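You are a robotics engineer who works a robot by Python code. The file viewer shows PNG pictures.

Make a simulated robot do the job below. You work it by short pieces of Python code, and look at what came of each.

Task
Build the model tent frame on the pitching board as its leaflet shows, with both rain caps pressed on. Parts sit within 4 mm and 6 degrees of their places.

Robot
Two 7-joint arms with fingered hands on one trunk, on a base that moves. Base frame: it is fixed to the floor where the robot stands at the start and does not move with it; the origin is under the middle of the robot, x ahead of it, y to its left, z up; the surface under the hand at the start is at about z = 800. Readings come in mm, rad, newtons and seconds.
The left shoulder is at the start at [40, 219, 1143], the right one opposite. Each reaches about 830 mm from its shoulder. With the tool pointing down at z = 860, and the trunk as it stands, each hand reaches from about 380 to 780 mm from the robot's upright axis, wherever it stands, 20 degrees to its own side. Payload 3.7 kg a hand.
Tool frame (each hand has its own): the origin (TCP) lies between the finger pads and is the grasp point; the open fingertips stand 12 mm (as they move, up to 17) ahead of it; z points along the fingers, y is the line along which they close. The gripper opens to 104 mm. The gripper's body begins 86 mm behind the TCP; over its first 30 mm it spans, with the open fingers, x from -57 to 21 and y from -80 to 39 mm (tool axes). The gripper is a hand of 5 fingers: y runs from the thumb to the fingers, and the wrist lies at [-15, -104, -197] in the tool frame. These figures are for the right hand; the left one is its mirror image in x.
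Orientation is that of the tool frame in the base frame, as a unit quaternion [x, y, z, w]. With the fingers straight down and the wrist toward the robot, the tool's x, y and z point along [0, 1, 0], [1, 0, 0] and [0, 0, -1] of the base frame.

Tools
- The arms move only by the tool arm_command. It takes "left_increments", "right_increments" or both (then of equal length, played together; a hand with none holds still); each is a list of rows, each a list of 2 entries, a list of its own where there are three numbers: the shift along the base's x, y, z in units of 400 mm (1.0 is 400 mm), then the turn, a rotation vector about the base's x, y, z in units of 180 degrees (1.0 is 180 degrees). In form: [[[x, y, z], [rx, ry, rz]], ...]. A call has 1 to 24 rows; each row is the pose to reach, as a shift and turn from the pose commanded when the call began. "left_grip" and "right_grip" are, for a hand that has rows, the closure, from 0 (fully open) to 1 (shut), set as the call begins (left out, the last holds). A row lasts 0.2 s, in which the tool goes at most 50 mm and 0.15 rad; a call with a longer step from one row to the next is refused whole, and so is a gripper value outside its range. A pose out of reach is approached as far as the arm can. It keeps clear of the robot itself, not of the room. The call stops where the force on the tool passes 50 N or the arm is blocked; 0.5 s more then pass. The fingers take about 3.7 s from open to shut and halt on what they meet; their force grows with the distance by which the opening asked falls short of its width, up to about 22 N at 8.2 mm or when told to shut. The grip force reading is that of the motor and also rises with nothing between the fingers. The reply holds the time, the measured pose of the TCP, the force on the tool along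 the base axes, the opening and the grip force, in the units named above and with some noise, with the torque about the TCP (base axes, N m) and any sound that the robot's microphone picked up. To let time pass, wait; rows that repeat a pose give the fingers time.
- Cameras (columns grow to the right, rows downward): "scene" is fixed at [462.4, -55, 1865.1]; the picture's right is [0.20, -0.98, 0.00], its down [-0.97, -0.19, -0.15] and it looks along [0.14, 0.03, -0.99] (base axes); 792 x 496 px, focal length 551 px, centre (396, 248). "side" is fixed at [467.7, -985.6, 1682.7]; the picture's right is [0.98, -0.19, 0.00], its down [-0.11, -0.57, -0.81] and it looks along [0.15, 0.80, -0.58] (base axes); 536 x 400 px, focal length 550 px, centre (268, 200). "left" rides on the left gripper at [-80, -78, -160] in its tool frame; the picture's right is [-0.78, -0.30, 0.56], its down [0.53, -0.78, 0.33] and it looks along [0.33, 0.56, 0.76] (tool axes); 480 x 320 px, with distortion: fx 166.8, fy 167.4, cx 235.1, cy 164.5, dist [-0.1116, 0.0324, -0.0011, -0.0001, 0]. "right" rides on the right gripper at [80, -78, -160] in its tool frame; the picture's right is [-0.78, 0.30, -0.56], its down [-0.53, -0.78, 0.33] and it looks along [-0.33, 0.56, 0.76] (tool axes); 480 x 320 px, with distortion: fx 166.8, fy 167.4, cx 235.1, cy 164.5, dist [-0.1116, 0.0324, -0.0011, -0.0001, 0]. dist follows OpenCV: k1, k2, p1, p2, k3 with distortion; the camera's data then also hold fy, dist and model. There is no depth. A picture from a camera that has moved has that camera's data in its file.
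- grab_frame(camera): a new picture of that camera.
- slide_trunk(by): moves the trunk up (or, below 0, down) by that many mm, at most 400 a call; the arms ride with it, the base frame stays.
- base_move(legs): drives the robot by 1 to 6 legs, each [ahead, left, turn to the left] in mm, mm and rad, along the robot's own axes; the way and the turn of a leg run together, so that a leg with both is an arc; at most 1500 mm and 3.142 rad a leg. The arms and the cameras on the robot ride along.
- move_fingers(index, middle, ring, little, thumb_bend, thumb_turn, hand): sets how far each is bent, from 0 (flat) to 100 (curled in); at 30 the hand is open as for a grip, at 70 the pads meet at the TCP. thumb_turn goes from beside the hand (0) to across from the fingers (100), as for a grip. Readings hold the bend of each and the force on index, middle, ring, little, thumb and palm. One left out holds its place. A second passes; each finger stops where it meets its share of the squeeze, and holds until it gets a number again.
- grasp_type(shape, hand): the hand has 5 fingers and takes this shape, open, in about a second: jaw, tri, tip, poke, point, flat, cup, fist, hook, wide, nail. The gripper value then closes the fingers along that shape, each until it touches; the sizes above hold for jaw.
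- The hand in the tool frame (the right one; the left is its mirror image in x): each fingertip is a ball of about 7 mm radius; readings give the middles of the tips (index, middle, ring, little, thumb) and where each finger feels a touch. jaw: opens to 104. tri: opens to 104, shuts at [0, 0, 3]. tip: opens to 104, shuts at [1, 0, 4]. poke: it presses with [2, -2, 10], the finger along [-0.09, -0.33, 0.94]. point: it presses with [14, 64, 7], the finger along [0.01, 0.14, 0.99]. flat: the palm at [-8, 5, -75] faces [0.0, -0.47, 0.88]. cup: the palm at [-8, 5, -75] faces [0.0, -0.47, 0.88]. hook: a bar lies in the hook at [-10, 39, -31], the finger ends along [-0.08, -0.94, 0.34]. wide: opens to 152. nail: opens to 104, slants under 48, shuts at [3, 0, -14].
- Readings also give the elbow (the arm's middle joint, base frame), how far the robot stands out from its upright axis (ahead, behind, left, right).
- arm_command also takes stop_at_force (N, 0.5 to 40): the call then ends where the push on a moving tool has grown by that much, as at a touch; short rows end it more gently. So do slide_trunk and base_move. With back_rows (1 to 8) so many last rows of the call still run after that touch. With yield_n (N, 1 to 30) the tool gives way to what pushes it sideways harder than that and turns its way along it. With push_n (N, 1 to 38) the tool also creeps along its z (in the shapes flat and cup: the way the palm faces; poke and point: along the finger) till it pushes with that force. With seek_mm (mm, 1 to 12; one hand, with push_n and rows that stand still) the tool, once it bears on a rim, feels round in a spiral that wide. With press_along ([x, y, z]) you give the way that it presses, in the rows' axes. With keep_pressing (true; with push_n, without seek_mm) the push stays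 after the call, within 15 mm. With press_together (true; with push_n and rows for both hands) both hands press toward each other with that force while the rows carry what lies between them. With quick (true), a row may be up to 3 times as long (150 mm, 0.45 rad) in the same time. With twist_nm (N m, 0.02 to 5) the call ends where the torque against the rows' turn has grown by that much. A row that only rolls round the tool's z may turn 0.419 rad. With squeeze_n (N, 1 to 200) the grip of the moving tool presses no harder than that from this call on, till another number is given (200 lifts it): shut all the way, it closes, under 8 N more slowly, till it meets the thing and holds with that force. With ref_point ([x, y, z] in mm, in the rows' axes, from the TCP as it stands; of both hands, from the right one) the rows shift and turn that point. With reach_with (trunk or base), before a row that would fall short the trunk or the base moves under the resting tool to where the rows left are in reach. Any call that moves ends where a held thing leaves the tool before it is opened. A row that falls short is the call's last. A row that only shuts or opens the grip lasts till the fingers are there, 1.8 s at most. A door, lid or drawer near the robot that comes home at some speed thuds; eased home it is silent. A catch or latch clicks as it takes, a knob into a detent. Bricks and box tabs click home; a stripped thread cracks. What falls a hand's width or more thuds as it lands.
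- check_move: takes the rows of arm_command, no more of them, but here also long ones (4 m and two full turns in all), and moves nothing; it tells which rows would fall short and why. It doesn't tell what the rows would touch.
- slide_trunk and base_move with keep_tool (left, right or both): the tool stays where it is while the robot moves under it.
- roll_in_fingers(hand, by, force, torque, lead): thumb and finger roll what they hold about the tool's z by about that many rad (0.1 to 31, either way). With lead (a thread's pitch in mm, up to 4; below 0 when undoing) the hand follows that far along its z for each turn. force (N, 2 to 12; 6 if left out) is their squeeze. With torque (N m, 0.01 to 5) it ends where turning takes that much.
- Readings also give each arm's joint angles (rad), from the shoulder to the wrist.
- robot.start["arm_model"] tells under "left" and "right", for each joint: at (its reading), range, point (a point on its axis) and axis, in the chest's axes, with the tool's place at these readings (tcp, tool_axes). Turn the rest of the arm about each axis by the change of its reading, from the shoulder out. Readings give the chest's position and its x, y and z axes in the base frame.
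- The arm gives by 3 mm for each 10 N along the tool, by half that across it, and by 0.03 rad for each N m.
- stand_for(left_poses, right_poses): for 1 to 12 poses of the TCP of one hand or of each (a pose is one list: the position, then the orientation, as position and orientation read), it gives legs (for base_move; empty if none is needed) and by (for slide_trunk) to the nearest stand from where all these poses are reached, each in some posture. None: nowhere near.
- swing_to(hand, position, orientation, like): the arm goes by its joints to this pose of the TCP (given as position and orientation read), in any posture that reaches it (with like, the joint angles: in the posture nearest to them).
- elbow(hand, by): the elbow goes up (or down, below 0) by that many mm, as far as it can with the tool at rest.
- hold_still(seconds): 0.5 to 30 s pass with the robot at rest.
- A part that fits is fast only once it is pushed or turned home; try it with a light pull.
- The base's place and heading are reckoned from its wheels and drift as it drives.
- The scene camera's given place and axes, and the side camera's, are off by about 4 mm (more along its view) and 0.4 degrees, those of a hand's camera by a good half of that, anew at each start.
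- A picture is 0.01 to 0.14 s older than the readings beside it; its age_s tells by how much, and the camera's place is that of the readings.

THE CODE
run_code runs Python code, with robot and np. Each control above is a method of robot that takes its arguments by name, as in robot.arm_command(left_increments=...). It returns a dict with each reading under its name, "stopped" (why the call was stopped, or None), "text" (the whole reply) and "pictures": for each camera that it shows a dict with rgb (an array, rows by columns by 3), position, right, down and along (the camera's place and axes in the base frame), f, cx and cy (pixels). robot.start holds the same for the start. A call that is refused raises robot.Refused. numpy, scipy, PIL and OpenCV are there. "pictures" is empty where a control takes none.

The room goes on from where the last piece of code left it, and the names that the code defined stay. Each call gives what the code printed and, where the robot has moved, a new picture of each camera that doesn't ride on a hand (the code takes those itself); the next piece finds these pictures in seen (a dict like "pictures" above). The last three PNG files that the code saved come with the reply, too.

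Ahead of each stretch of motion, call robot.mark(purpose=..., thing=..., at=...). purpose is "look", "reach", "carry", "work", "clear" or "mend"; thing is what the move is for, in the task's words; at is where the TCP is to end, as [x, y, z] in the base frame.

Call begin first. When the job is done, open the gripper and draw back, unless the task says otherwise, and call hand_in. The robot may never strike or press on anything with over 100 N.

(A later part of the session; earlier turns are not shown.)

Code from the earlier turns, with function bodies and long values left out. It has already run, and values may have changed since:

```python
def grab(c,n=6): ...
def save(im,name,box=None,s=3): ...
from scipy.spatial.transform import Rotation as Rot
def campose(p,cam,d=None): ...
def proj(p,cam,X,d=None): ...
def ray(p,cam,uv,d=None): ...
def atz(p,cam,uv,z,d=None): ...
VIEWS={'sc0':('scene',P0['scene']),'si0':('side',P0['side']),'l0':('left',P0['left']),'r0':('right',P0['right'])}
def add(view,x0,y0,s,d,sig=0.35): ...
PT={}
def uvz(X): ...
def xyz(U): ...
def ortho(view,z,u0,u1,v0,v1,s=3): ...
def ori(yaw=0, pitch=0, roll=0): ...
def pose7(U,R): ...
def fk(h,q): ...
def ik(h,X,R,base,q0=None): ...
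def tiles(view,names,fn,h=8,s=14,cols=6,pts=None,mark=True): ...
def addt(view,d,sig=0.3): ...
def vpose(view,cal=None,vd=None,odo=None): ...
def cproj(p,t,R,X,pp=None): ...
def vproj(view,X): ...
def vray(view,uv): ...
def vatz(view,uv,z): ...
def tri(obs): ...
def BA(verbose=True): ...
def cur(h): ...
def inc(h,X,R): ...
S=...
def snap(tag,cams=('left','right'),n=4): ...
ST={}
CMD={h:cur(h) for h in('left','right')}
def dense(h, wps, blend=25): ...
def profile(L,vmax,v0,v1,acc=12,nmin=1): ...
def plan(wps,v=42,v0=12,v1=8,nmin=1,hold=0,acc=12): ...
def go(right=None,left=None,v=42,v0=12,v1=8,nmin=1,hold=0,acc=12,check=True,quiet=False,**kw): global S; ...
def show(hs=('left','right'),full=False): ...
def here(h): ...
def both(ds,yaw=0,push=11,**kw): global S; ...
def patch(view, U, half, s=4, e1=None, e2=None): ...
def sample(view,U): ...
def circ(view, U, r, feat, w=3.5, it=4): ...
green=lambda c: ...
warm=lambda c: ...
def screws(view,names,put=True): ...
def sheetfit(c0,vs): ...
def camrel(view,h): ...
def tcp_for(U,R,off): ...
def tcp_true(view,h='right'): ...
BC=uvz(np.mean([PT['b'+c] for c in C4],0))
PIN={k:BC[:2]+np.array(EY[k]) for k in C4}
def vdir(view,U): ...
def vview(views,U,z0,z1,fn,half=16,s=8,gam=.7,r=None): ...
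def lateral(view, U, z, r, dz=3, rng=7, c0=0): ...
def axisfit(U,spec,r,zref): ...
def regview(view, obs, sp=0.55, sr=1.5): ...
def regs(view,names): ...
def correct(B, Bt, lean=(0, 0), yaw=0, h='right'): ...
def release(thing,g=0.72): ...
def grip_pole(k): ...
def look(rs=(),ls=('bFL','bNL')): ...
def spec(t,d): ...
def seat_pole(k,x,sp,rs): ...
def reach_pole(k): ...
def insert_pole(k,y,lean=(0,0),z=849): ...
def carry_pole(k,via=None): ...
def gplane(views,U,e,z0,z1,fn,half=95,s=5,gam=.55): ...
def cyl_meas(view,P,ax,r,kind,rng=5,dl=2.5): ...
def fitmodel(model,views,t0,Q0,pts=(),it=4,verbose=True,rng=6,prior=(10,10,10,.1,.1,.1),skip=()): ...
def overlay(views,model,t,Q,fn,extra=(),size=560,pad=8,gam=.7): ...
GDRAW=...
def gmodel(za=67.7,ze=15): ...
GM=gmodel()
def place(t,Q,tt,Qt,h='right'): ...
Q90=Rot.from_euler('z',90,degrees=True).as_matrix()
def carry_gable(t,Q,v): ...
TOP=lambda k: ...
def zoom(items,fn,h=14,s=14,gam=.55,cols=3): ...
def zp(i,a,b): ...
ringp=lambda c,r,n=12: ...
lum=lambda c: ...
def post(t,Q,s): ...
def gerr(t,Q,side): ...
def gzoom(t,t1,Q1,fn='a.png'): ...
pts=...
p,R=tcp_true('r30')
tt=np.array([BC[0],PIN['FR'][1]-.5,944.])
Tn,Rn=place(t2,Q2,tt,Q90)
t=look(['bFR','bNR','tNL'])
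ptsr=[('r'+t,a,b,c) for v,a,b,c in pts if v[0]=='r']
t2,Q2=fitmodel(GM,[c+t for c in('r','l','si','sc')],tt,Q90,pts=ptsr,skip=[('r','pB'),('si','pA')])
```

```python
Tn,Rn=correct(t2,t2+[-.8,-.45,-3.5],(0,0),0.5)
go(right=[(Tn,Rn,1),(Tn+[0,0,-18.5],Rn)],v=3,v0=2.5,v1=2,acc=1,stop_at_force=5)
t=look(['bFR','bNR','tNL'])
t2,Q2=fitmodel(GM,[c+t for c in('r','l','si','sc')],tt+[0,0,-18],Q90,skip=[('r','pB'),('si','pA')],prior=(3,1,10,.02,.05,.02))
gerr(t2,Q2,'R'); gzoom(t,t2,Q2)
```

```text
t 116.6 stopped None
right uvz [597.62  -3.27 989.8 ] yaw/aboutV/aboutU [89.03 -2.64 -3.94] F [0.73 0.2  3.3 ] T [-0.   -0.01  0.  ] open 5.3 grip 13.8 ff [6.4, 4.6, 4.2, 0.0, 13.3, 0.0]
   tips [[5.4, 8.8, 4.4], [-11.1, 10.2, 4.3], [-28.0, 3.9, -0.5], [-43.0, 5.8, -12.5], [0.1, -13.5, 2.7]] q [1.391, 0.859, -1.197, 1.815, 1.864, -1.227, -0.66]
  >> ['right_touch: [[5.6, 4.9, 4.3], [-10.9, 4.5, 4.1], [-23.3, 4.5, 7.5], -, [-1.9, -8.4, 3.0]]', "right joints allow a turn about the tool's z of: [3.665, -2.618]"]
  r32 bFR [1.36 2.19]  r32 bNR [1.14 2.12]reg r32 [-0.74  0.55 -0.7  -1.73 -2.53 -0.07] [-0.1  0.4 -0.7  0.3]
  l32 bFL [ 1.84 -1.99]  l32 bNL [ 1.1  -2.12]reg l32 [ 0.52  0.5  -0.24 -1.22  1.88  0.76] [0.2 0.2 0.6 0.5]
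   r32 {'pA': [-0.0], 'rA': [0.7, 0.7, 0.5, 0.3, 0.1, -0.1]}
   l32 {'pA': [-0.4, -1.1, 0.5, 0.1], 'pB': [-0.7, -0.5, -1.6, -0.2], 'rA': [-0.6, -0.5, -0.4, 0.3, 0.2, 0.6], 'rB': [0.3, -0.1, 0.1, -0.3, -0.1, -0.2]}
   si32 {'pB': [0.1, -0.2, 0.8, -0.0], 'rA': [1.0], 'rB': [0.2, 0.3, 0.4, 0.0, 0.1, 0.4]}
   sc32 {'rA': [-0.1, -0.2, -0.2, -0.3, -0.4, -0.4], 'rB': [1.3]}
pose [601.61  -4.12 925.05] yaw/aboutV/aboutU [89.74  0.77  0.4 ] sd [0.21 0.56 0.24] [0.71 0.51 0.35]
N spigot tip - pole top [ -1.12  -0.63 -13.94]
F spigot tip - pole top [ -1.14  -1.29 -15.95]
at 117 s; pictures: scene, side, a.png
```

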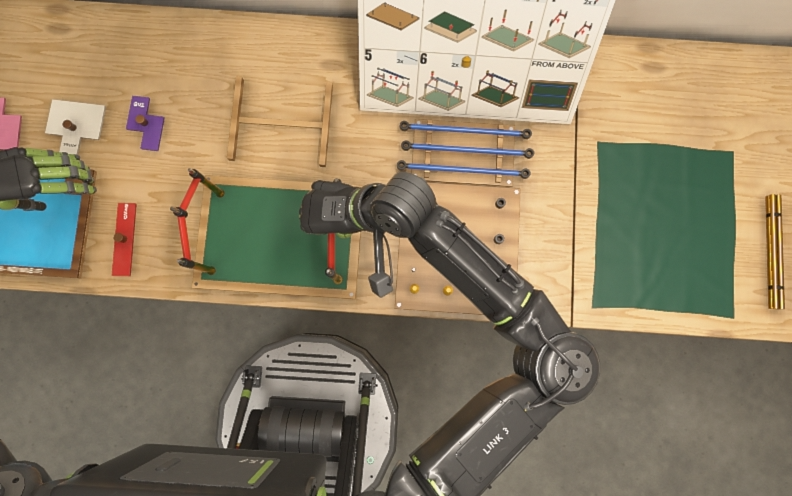

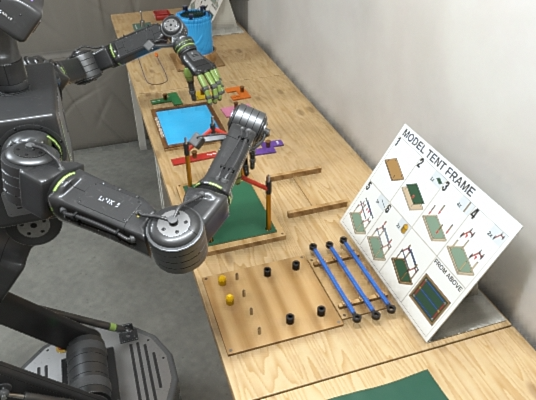

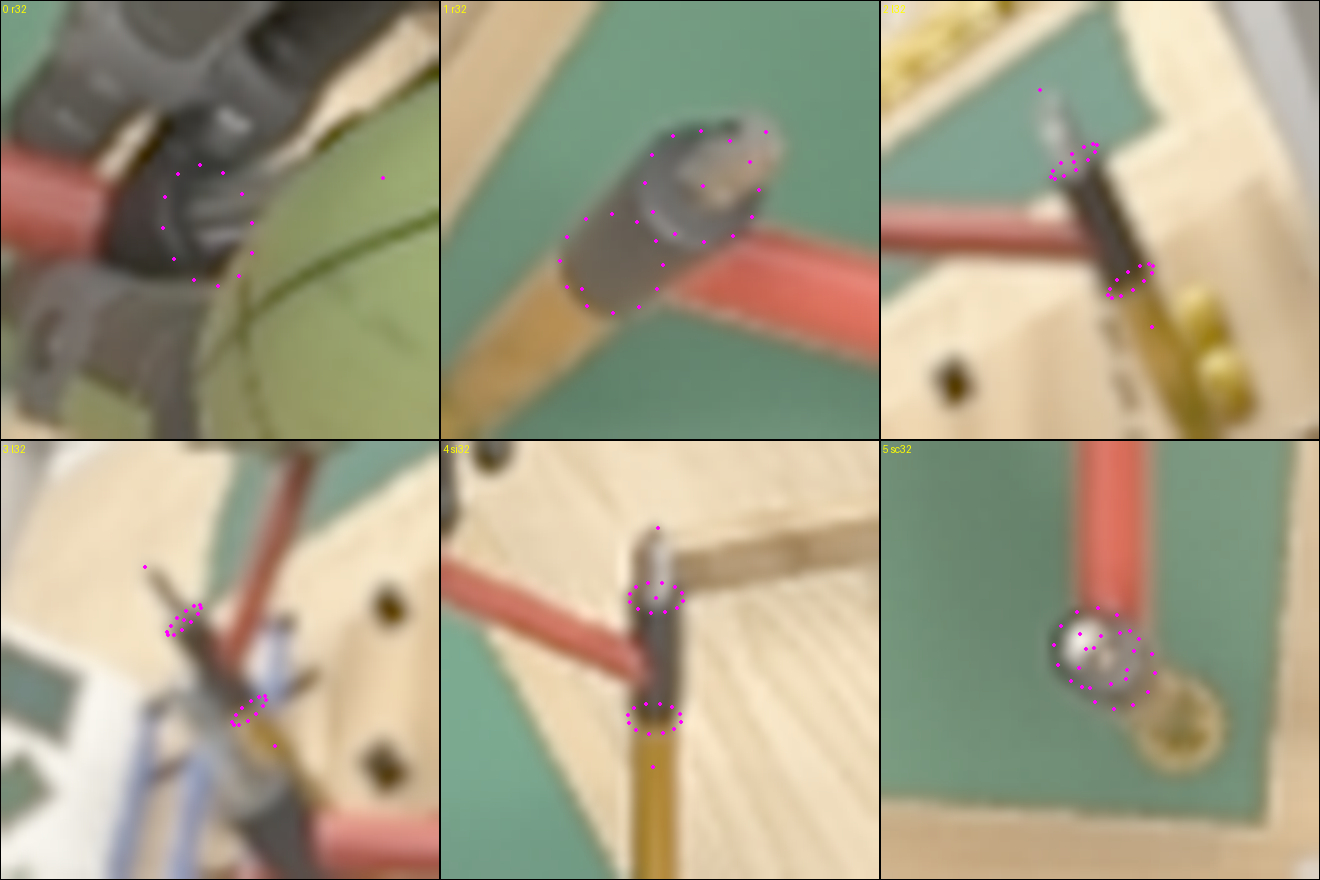

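```python
RM=[('a',[0,15,0],[0,100,0],5,'blue',8),('b',[0,-15,0],[0,-100,0],5,'blue',8)]
RODS={}
for i,k in enumerate(['r1','r2','r3']):
    c=uvz((PT[k+'L']+PT[k+'R'])/2); c[2]=819
    a,b=fitmodel(RM,['r23','r25','r29','r0','l0','si31','sc0','sc26','r4'],c,np.eye(3),verbose=False,prior=(5,.1,5,.02,.001,.05))
    E=[]
    for s in(1,-1):
        l=[]
        for v in ['sc0','sc26','r0']:
            uv,U,r,e=circ(v,a+b@[0,s*120,0],9.2,lambda c:c[...,0]+c[...,2],3); l.append(U); print('   ',v,U,'r %.1f e %.2f'%(r,e))
        E.append(np.mean(l,0))
    a[1]=(E[0][1]+E[1][1])/2; RODS[k]=(a,b); print(k,a,Rot.from_matrix(b).as_euler('zyx',degrees=True),E[0][1]-E[1][1])
def eye(t,Q,s,h=4.5): return [t+Q@np.array(p) for p in [[0,s*120,h]]+ringp([0,s*120,h],9)+ringp([0,s*120,-h],9)]
a,b=RODS['r1']
zoom([('r4',eye(a,b,1)),('r5',eye(a,b,1)),('r29',eye(a,b,1)),('r25',eye(a,b,1)),('si31',eye(a,b,-1)),('sc0',eye(a,b,1))],'a.png',h=13,s=16)
```

```text
sc0 [ 754.7  -108.96  822.19] r 10.0 e 0.31
    sc26 [ 754.6  -108.88  822.19] r 10.0 e 0.31
    r0 [ 754.69 -109.61  822.19] r 10.1 e 0.33
    sc0 [ 754.46 -347.58  821.83] r 9.9 e 0.30
    sc26 [ 754.37 -347.54  821.83] r 9.8 e 0.28
    r0 [ 754.5  -347.45  821.83] r 9.9 e 0.48
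r1 [ 755.15 -228.34  822.01] [-0.03 -0.    0.09] 238.37438869026545
    sc0 [ 795.22 -114.79  822.33] r 10.1 e 0.25
    sc26 [ 795.2  -114.76  822.33] r 10.0 e 0.25
    r0 [ 794.36 -115.87  822.33] r 10.1 e 0.35
    sc0 [ 795.2  -353.62  822.97] r 9.9 e 0.39
    sc26 [ 795.18 -353.61  822.97] r 9.9 e 0.38
    r0 [ 795.34 -353.1   822.97] r 10.0 e 0.39
r2 [ 795.51 -234.29  822.65] [ 0.05 -0.   -0.15] 238.3003768498615
    sc0 [ 834.74 -109.06  822.32] r 10.1 e 0.30
    sc26 [ 834.75 -109.07  822.32] r 10.2 e 0.30
    r0 [ 834.53 -109.53  822.32] r 10.0 e 0.35
    sc0 [ 834.46 -347.95  822.73] r 10.0 e 0.40
    sc26 [ 834.4  -347.78  822.73] r 10.0 e 0.36
    r0 [ 833.79 -347.33  822.73] r 9.8 e 0.43
r3 [ 834.98 -228.45  822.52] [-0.08  0.   -0.1 ] 238.4625526543266
at 117 s; pictures: a.png
```

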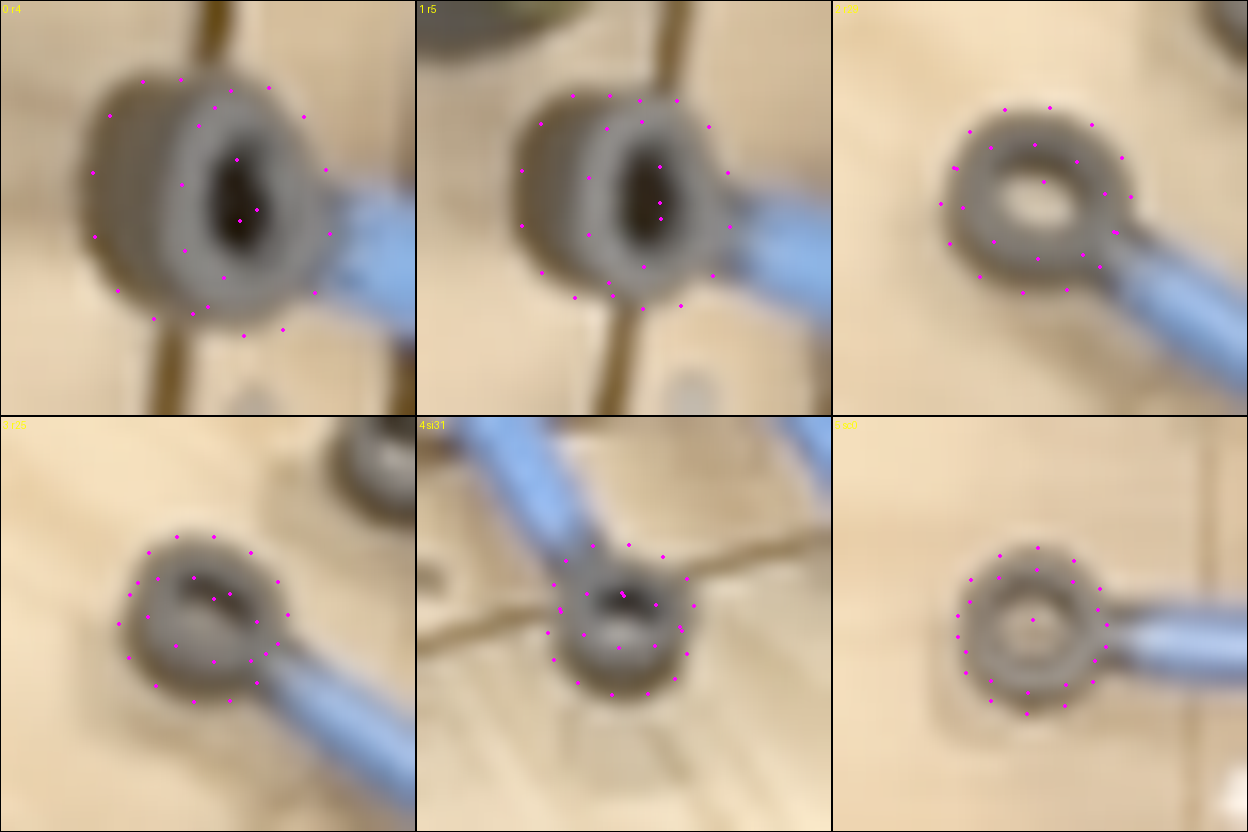

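```python
for k in RODS: RODS[k][0][2]=821.2
ROFF=[-2.5,-0.5,3.6]
def reach_rod(k,zup,via=None):
    T=tcp_for(RODS[k][0],ori(0),ROFF); h0=here('right')
    robot.mark(purpose='reach',thing='blue pole',at=xyz(T).tolist())
    go(right=[([h0[0],h0[1],zup],None,20)]+(via or [])+[([T[0]-3,T[1],900],ori(0),40),(T+[0,0,25],ori(0),10),(T,ori(0))],v=42,v0=10,v1=4,acc=8)
    t=look(['bFR','tFL','kNL']); p,R=tcp_true('r'+t); print('rod in tool',R.T@(xyz(RODS[k][0])-p)); return t
release('gable',0.78)
t=reach_rod('r1',1066,[([625,-75,1060],ori(70),35)])
save((VIEWS['r'+t][1]['rgb']/255)**.7*255,'b.png',(60,60,340,300),4)
GP={}
for side in 'LR':
    GP[side]=fitmodel(GM,[c+t for c in('l','si','sc')],[BC[0],PIN['F'+side][1],925.6],Q90,prior=(2,2,2,.02,.02,.02))
zoom([('sc'+t,post(*GP[s],e)) for s in 'LR' for e in (1,-1)]+[('sc'+t,[GP[s][0]+GP[s][1]@p for p in ringp([0,0,80],6.7)+[[0,0,106]]]) for s in 'LR'],'a.png',h=14,s=14)
```

```text
>> ['left_mean force: [0.04, 0.2, 0.22]', 'right_mean force: [-0.13, 0.25, 1.29]', "right joints allow a turn about the tool's z of: [3.665, -2.618]"]
t 122.0 stopped None
right uvz [ 756.81 -224.87  825.1 ] yaw/aboutV/aboutU [ 0.02 -0.57  0.04] F [-0.75 -0.3   4.9 ] T [-0.05 -0.13 -0.03] open 22.3 grip 0.0 ff [0.1, 4.3, 0.0, 0.0, 0.1, 0.1]
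   tips [[6.4, 18.8, 3.6], [-10.8, 18.8, 4.3], [-27.0, 19.8, -0.9], [-41.5, 20.2, -13.0], [0.3, -18.2, 3.5]] q [1.22, 0.939, -1.415, 1.389, 1.021, -0.836, 0.623]
  >> ['right_touch: [-, [-12.5, 35.8, 0.7], -, -, -]', "right joints allow a turn about the tool's z of: [1.92, -1.222]"]
  r33 tFL [1.49 0.46]  r33 kNL [1.5  0.54]reg r33 [-0.2   1.17 -0.26 -1.06 -0.39 -0.54] [-0.4  0.2  0.3  0.3]
  l33 bFL [ 1.74 -2.09]  l33 bNL [ 1.48 -2.09]reg l33 [ 0.54  0.48 -0.42 -1.23  2.08  0.67] [-0.3  0.4  1.   0.3]
rod in tool [-3.76 -2.36  5.2 ]
   l33 {'pA': [-0.2, -0.1, 0.0, -0.1], 'pB': [-0.4, -0.5, -0.1], 'rA': [-0.5, -0.3, 0.1, 0.3, 0.2, 0.4], 'rB': [0.4, 0.2, 0.1, -0.1, -0.3, -0.3]}
   si33 {'pA': [-0.3, -0.1, -0.0, -0.1], 'pB': [-0.2, -0.7, 0.9, -0.2], 'rA': [0.2, 0.6, -0.1, -0.4, -0.0, 0.6], 'rB': [-0.4, -0.6, -0.5, -0.0, 0.2, 0.3]}
   sc33 {'pA': [0.0, -0.4, -0.1, 0.1], 'pB': [-0.2, -0.1], 'rA': [0.3, 0.1, 0.1, -0.1, -0.3, -0.5], 'rB': [0.0, 0.0, 0.1, 0.2, 0.3, 0.3]}
pose [602.27 237.34 924.92] yaw/aboutV/aboutU [90.13  0.3   0.54] sd [0.15 0.51 0.18] [0.68 0.36 0.2 ]
   l33 {'pA': [-0.4, -1.0, 0.4, -0.2], 'pB': [-0.8, -0.8, -1.7], 'rA': [-0.4, -0.4, -0.4, 0.1, 0.3, 0.7], 'rB': [0.1, -0.0, -0.0, -0.4, 0.1, -0.5]}
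   si33 {'pA': [-0.1, -0.6, -0.8, -0.4], 'pB': [-0.1, 0.5, 0.6, -0.0], 'rA': [0.3, 0.5, 0.2, 0.2, -0.2, -0.1], 'rB': [-0.4, -0.1, 0.0, 0.3, 0.4, 0.3]}
   sc33 {'pB': [-0.2, -0.0, 0.0, 0.1], 'rA': [0.0, -0.0, -0.1, -0.2, -0.2, -0.1], 'rB': [-0.1, -0.0, 0.0, -0.0, 0.1, 0.2]}
pose [602.41  -4.08 924.89] yaw/aboutV/aboutU [89.96  0.2   0.48] sd [0.19 0.4  0.21] [0.55 0.46 0.17]
at 122 s; pictures: scene, side, b.png, a.png
```

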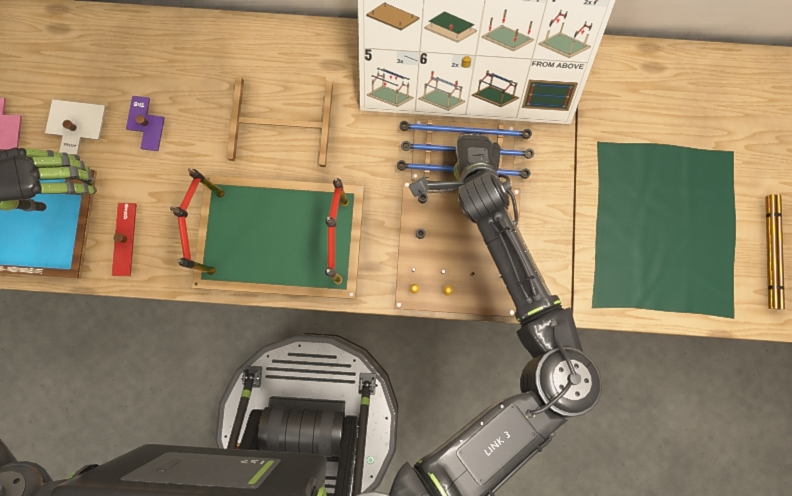

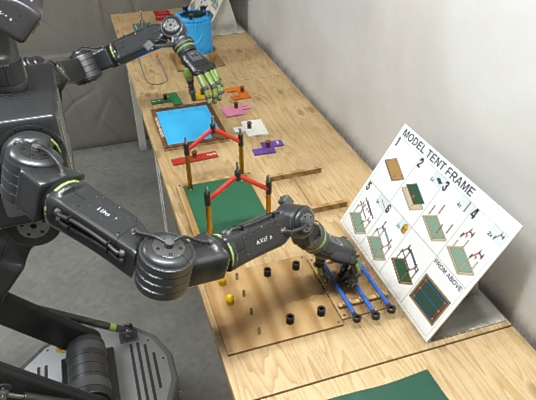

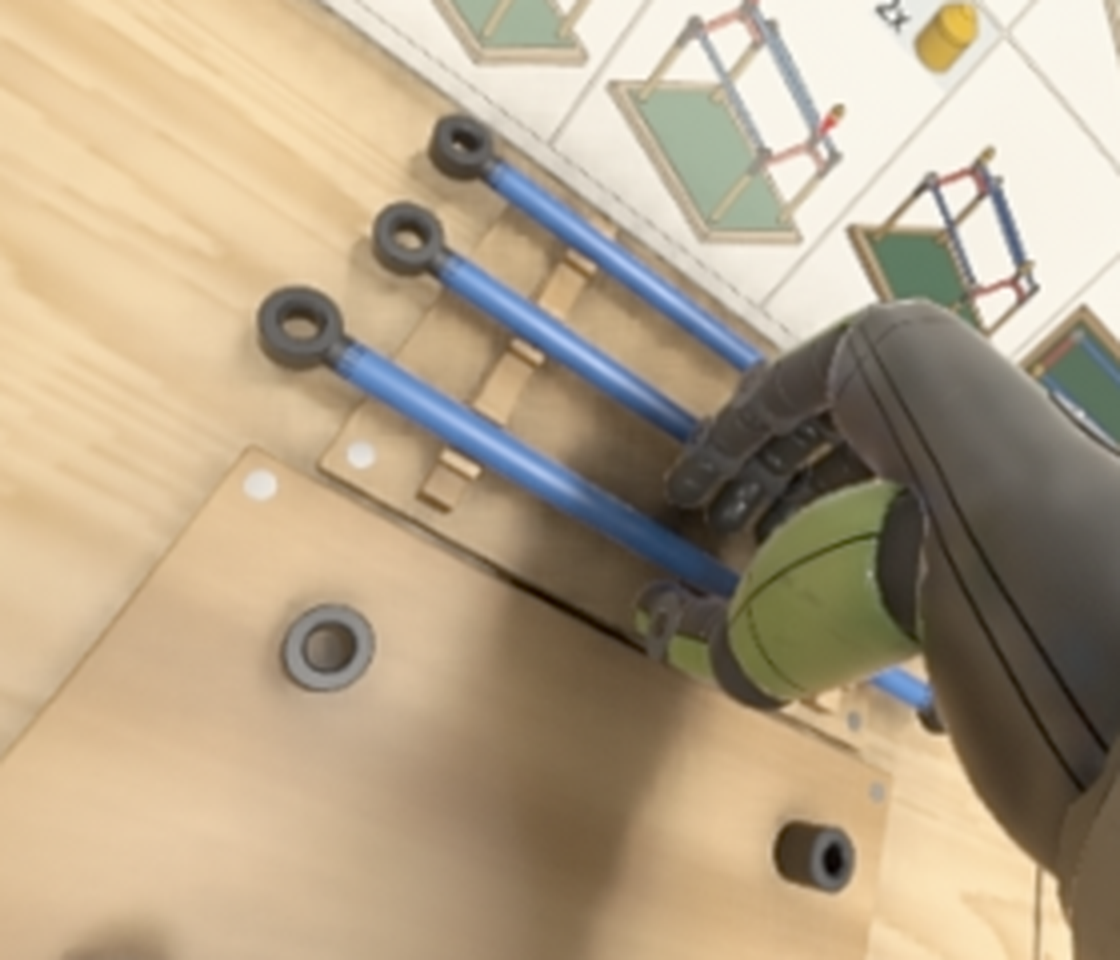

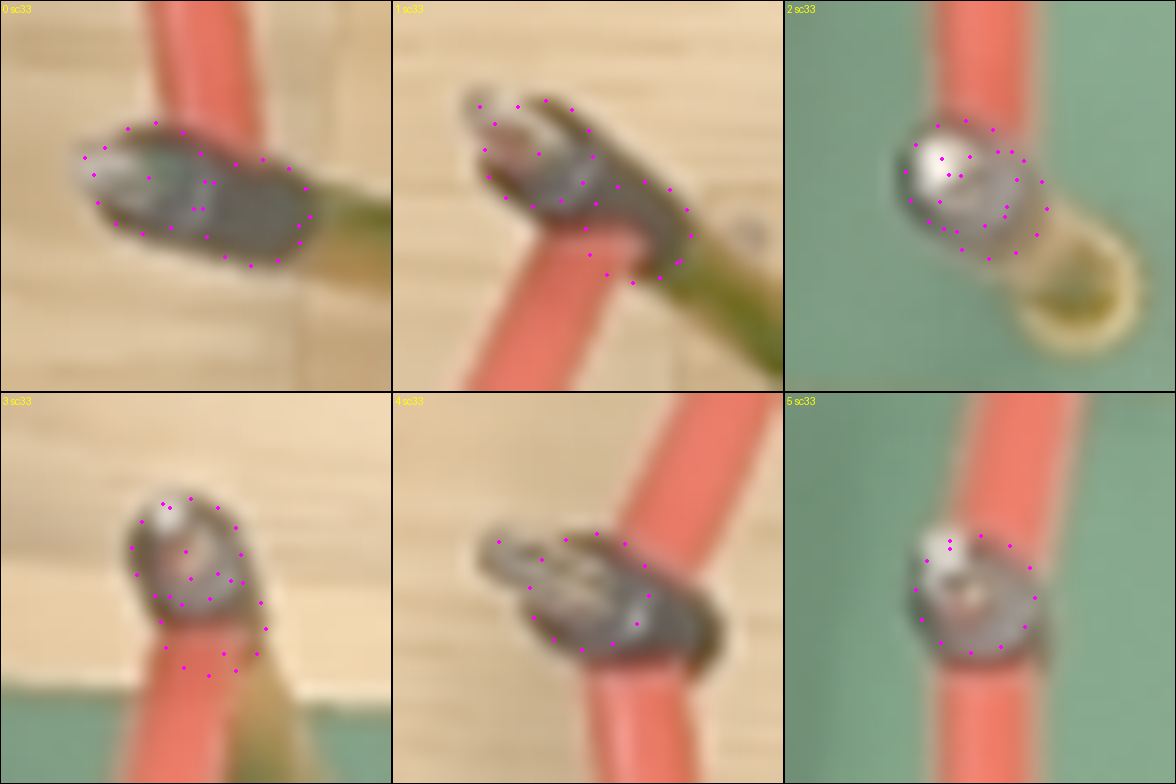

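```python
go(right=[(here('right')+[-1,0,0],None)],nmin=6,right_grip=1.0,squeeze_n=13,check=False)
def rodfit(t,c,Q=np.eye(3),vs=('r','l','si','sc'),pts=(),pv=.5):
    return fitmodel(RM,[v+t for v in vs],c,Q,prior=(10,pv,10,.1,.001,.1),pts=pts,rng=8)
if S['right_finger forces'][4]>4 and min(S['right_finger forces'][:2])>1:
    robot.mark(purpose='carry',thing='blue pole',at=xyz([678,119,971]).tolist())
    go(right=[(here('right')+[-3,0,45],None)],v=14,v0=3,v1=12,acc=4)
t=look(['bFR','tFL','kNL'])
tr,Qr=rodfit(t,RODS['r1'][0]+[-3,0,45],vs=('r','si','sc'))
RDRAW=[([0,-108,0],[0,108,0],5)]+[([0,s*120,-5],[0,s*120,5],9) for s in(1,-1)]
overlay([c+t for c in('r','l','si','sc')],RDRAW,tr,Qr,'a.png')
```

```text
t 124.2 stopped None
right uvz [ 755.81 -225.54  821.5 ] yaw/aboutV/aboutU [ 0.1  -0.23 -0.26] F [ 2.13 -0.69  0.5 ] T [-0.07 -0.03  0.15] open 5.2 grip 13.1 ff [6.5, 3.0, 5.8, 0.0, 12.9, 0.0]
   tips [[5.5, 7.9, 3.7], [-10.8, 9.0, 3.0], [-28.1, 7.6, 0.6], [-43.4, 5.2, -12.5], [-0.2, -11.7, 2.4]] q [1.215, 0.941, -1.417, 1.393, 1.021, -0.836, 0.62]
  >> ['right_touch: [[6.0, 3.6, 1.6], [-10.8, 4.2, 1.6], [-28.3, 3.1, 0.7], -, [-0.3, -6.5, 2.3]]', "right joints allow a turn about the tool's z of: [1.92, -1.222]"]
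t 126.3 stopped None
right uvz [ 753.13 -225.18  868.3 ] yaw/aboutV/aboutU [-0.06 -0.24 -0.1 ] F [-0.15  0.42 -0.6 ] T [ 0.    0.   -0.03] open 4.0 grip 13.4 ff [0.2, 0.0, 0.0, 0.0, 0.0, 0.0]
   tips [[5.6, 4.3, 3.4], [-10.2, 6.0, 3.5], [-26.6, 2.3, -1.1], [-43.4, 5.2, -12.5], [-0.1, -3.1, 0.3]] q [1.3, 0.977, -1.412, 1.457, 1.072, -0.925, 0.613]
  >> ["right joints allow a turn about the tool's z of: [2.094, -1.396]"]
  r34 bFR [-1.27 -1.37]  r34 tFL [-1.12 -1.09]  r34 kNL [-1.23 -0.92]reg r34 [-0.07 -1.19 -0.13  0.81 -0.22  1.41] [ 0.  -0.5 -0.4  0.   0.3  0. ]
  l34 bFL [ 0.59 -0.69]  l34 bNL [ 0.47 -1.08]reg l34 [ 0.21  0.24 -0.14 -0.46  0.7   0.55] [-0.1 -0.1  0.4  0.4]
Traceback (most recent call last):
  File "code56", line 9, in <module>
    tr,Qr=rodfit(t,RODS['r1'][0]+[-3,0,45],vs=('r','si','sc'))
          ~~~~~~^^^^^^^^^^^^^^^^^^^^^^^^^^^^^^^^^^^^^^^^^^^^^^
  File "code56", line 4, in rodfit
    return fitmodel(RM,[v+t for v in vs],c,Q,prior=(10,pv,10,.1,.001,.1),pts=pts,rng=8)
  File "code42", line 39, in fitmodel
    f=least_squares(lambda x:np.r_[A@x-b,(x+d0)/prior],np.zeros(6),loss='cauchy' if n>0 else 'soft_l1',f_scale=1.5,x_scale=[1,1,1,.01,.01,.01])
  File "code42", line 39, in <lambda>
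    f=least_squares(lambda x:np.r_[A@x-b,(x+d0)/prior],np.zeros(6),loss='cauchy' if n>0 else 'soft_l1',f_scale=1.5,x_scale=[1,1,1,.01,.01,.01])
                                   ~^~
ValueError: matmul: Input operand 1 has a mismatch in its core dimension 0, with gufunc signature (n?,k),(k,m?)->(n?,m?) (size 6 is different from 0)
at 126 s; pictures: scene, side
```

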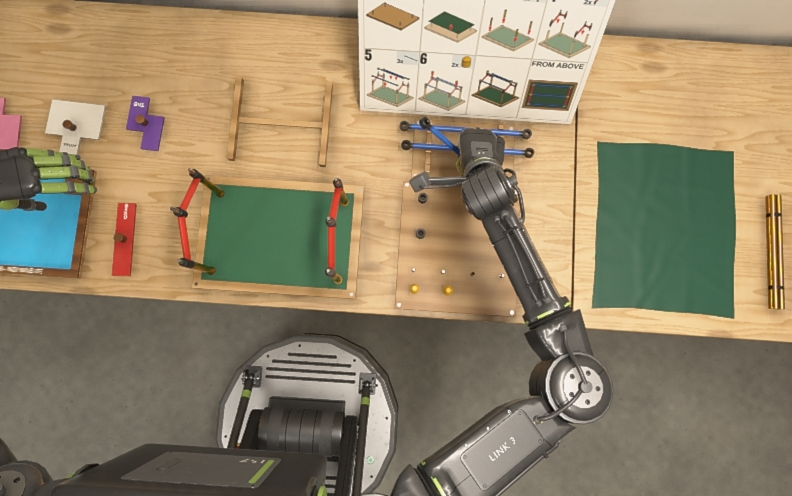

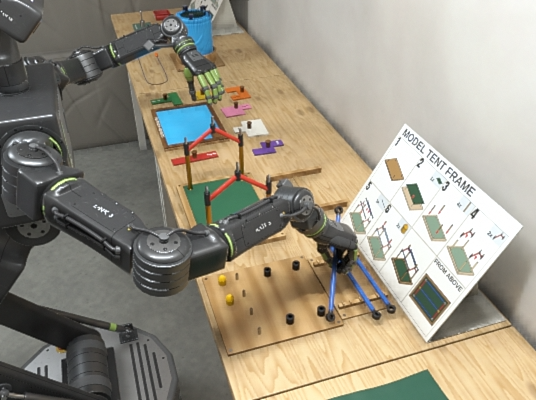

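```python
save((VIEWS['r34'][1]['rgb']/255)**.7*255,'a.png',(100,0,400,300),4)
save((VIEWS['si34'][1]['rgb']/255)**.7*255,'b.png',(280,190,420,340),8)
save((VIEWS['l34'][1]['rgb']/255)**.7*255,'c.png',(200,20,310,130),9)
```

```text
at 126 s; pictures: a.png, b.png, c.png
```

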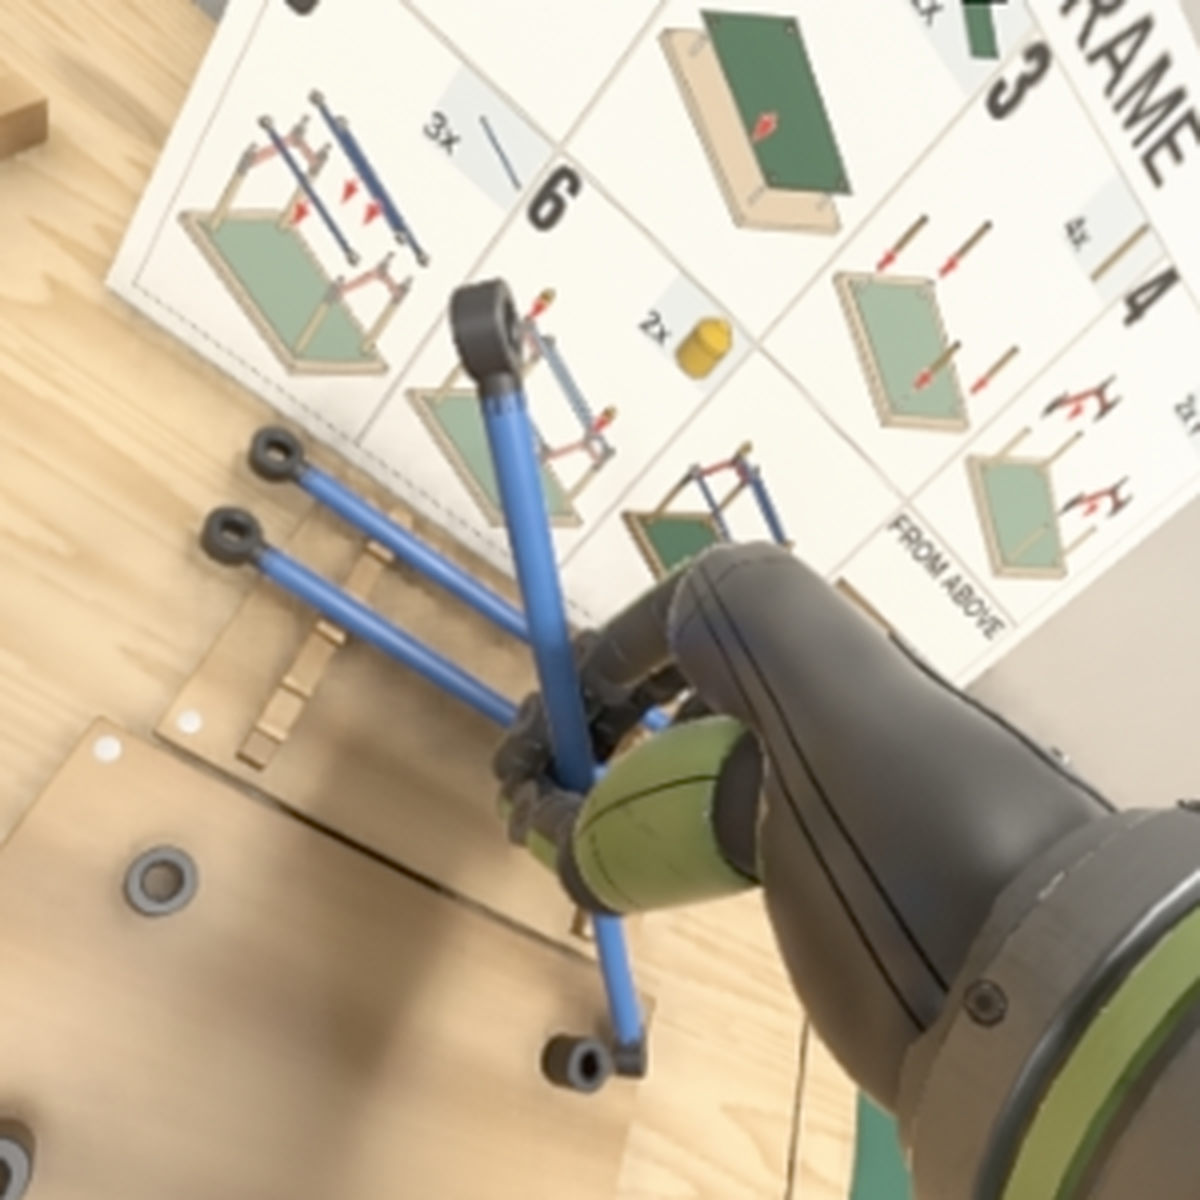

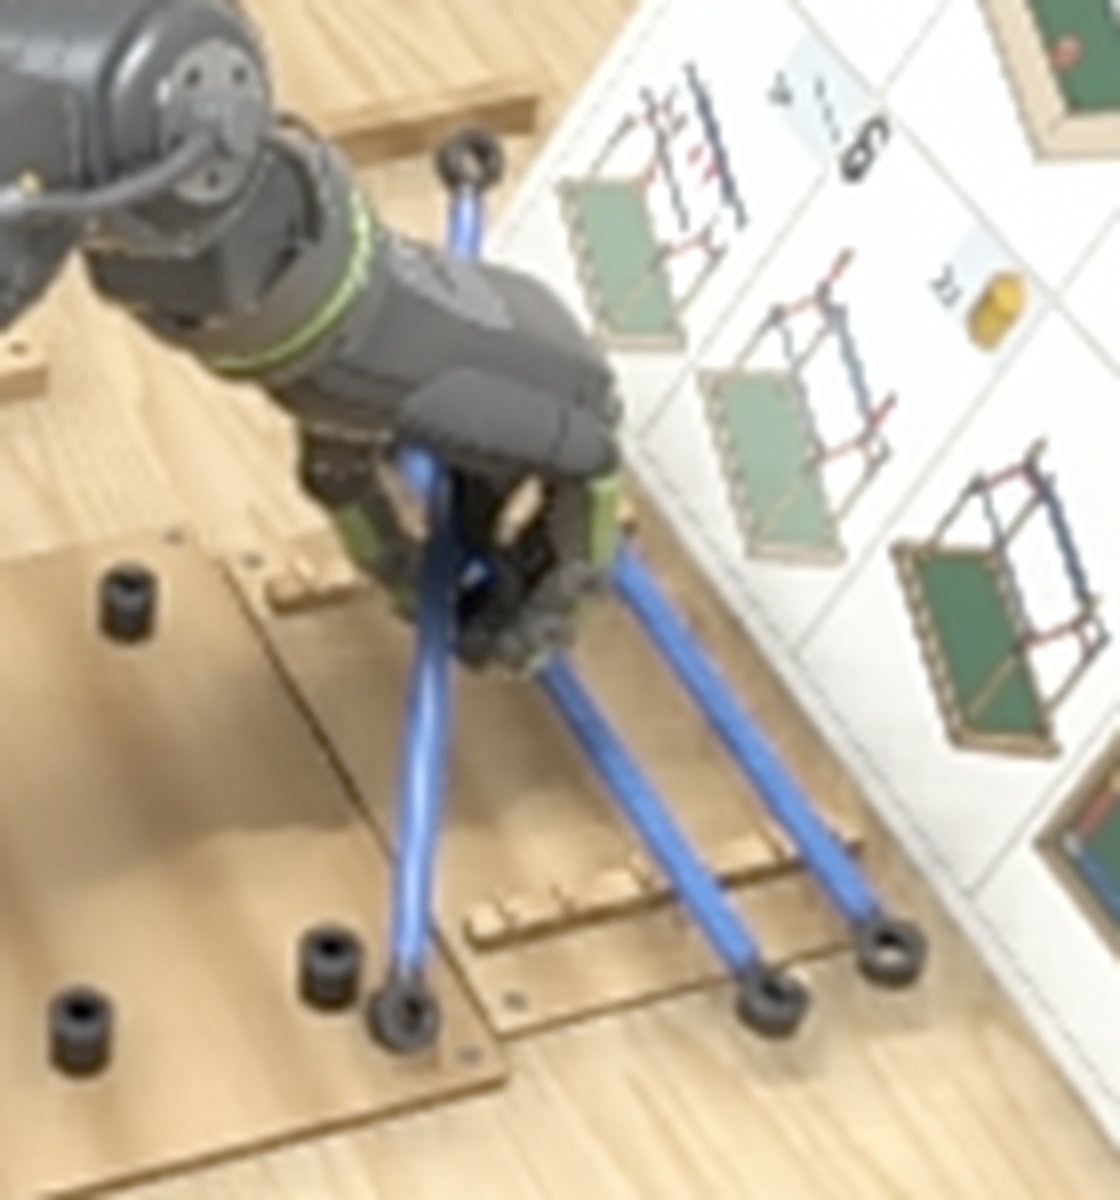

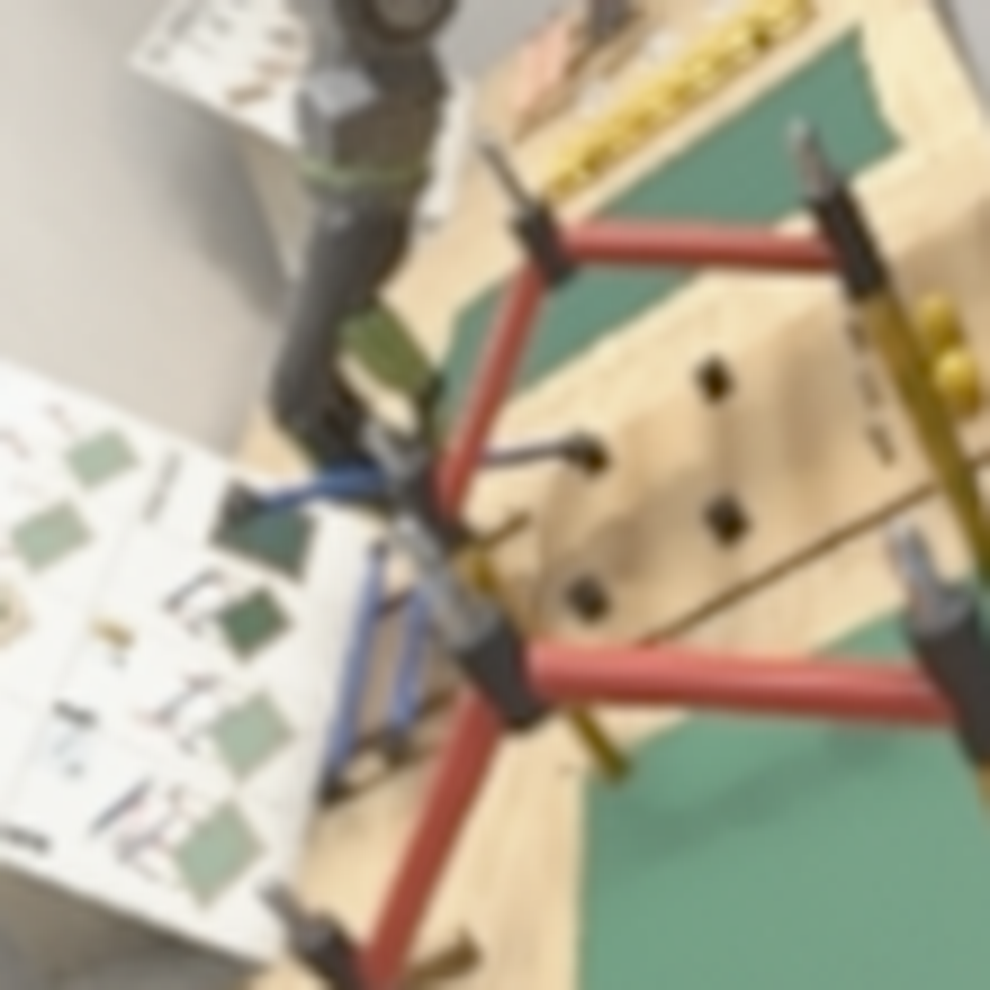

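```python
EL=uvz(tri([('r34',(100+487/4,328/4)),('si34',(280+469/8,190+158/8)),('sc34',(425.3,123)),('l34',(200+238/9,20+507/9))]))
ER=uvz(tri([('r34',(100+628/4,1057/4)),('si34',(280+403/8,190+1015/8))]))
print(EL,ER,np.linalg.norm(EL-ER),(EL+ER)/2)
p,R=tcp_true('r34'); print(uvz(p),here('right'))
for s in (.35,.4,.45,.5,.55,.6): print(s,R.T@(xyz(ER+(EL-ER)*s)-p))
print(S['right_bend'],ST['24']['right_bend'],ST['24']['right_fingertips'],ST['33']['right_bend'],ST['33']['right_fingertips'],ST['30']['right_bend'])
for v,uv,z in [('r33',(60+250/4,60+447/4),808),('r33',(60+320/4,60+467/4),805.5),('r33',(60+440/4,60+512/4),805.5),('r33',(60+420/4,60+492/4),805.5),('si34',(280+505/8,190+1072/8),808),('si34',(280+472/8,190+945/8),805.5)]: print(uvz(vatz(v,uv,z)))
```

```text
[ 796.84 -144.09  946.53] [ 704.1  -325.98  818.3 ] 241.0970062361979 [ 750.47 -235.04  882.41]
[ 752.66 -224.54  868.37] [ 751.65 -225.84  869.8 ]
0.35 [-37.74 -16.17   5.24]
0.4 [-28.67 -11.51  -1.18]
0.45 [-19.6   -6.85  -7.6 ]
0.5 [-10.53  -2.18 -14.03]
0.55 [ -1.45   2.48 -20.45]
0.6 [  7.62   7.14 -26.88]
[71.0, 71.0, 72.0, 71.0, 69.0, 100.0] [68.0, 67.0, 71.0, 71.0, 66.0, 100.0] [[7.0, 10.0, 3.6], [-11.1, 10.1, 5.3], [-28.3, 4.2, -0.1], [-42.5, 6.1, -12.1], [0.3, -12.7, 3.3]] [61.0, 61.0, 61.0, 62.0, 61.0, 100.0] [[6.4, 18.8, 3.6], [-10.8, 18.8, 4.3], [-27.0, 19.8, -0.9], [-41.5, 20.2, -13.0], [0.3, -18.2, 3.5]] [68.0, 68.0, 71.0, 71.0, 66.0, 100.0]
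[ 728.29 -114.34  808.  ]
[ 733.23 -129.91  805.5 ]
[ 738.44 -161.43  805.5 ]
[ 740.52 -154.24  805.5 ]
[ 727.3  -343.94  808.  ]
[ 738.89 -298.23  805.5 ]
at 126 s; pictures: none, as the robot has not moved
```

```python
robot.mark(purpose='mend',thing='blue pole',at=xyz([714,-202,822]).tolist())
def fingers(**kw):
    global S
    S=robot.move_fingers(hand='right',**kw); show(['right']); print('   bend',S['right_bend'],'touch',S.get('right_touch'))
fingers(ring=58,little=58)
CMD['right']=(CMD['right'][0]+xyz([.8,.8,-1.2]),CMD['right'][1])
go(right=[([733,-208,848],None,20),([715,-202,823],ori(-2))],v=8,v0=4,v1=4,acc=2,stop_at_force=6)
t=look(['bFR','tFL','kNL'])
save((VIEWS['r'+t][1]['rgb']/255)**.7*255,'a.png',(70,40,370,300),4)
save((VIEWS['si'+t][1]['rgb']/255)**.7*255,'b.png',(260,200,400,340),8)
```

```text
t 127.6 stopped None
right uvz [ 753.06 -224.97  868.2 ] yaw/aboutV/aboutU [-0.06 -0.16 -0.01] F [ 0.78 -0.2  -0.2 ] T [ 0.02 -0.01  0.  ] open 0.1 grip 0.1 ff [0.1, 0.1, 0.0, 0.0, 0.0, 0.0]
   tips [[5.8, 6.3, 3.1], [-9.9, 4.6, 1.9], [-26.5, 17.8, -0.8], [-41.5, 20.7, -12.0], [-0.1, -3.1, 0.3]] q [1.3, 0.977, -1.412, 1.457, 1.072, -0.925, 0.613]
   bend [71.0, 71.0, 63.0, 61.0, 72.0, 100.0] touch None
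t 130.7 stopped None
right uvz [ 715.95 -200.65  822.  ] yaw/aboutV/aboutU [-1.69 -0.01  0.16] F [-0.41 -0.05  0.4 ] T [-0.01  0.   -0.01] open 0.1 grip 0.0 ff [0.0, 0.0, 0.0, 0.0, 0.0, 0.1]
   tips [[5.8, 6.3, 3.1], [-9.9, 4.6, 1.9], [-27.1, 23.8, 0.9], [-41.9, 25.8, -12.1], [0.0, -3.3, 1.3]] q [1.189, 1.014, -1.429, 1.62, 0.887, -0.909, 0.846]
  >> ["right joints allow a turn about the tool's z of: [2.443, -1.745]"]
  l35 bFL [ 0.97 -0.96]  l35 bNL [ 0.43 -1.27]reg l35 [ 0.27  0.29 -0.07 -0.63  0.88  0.58] [ 0.2 -0.1  0.2  0.5]
at 131 s; pictures: scene, side, a.png, b.png
```

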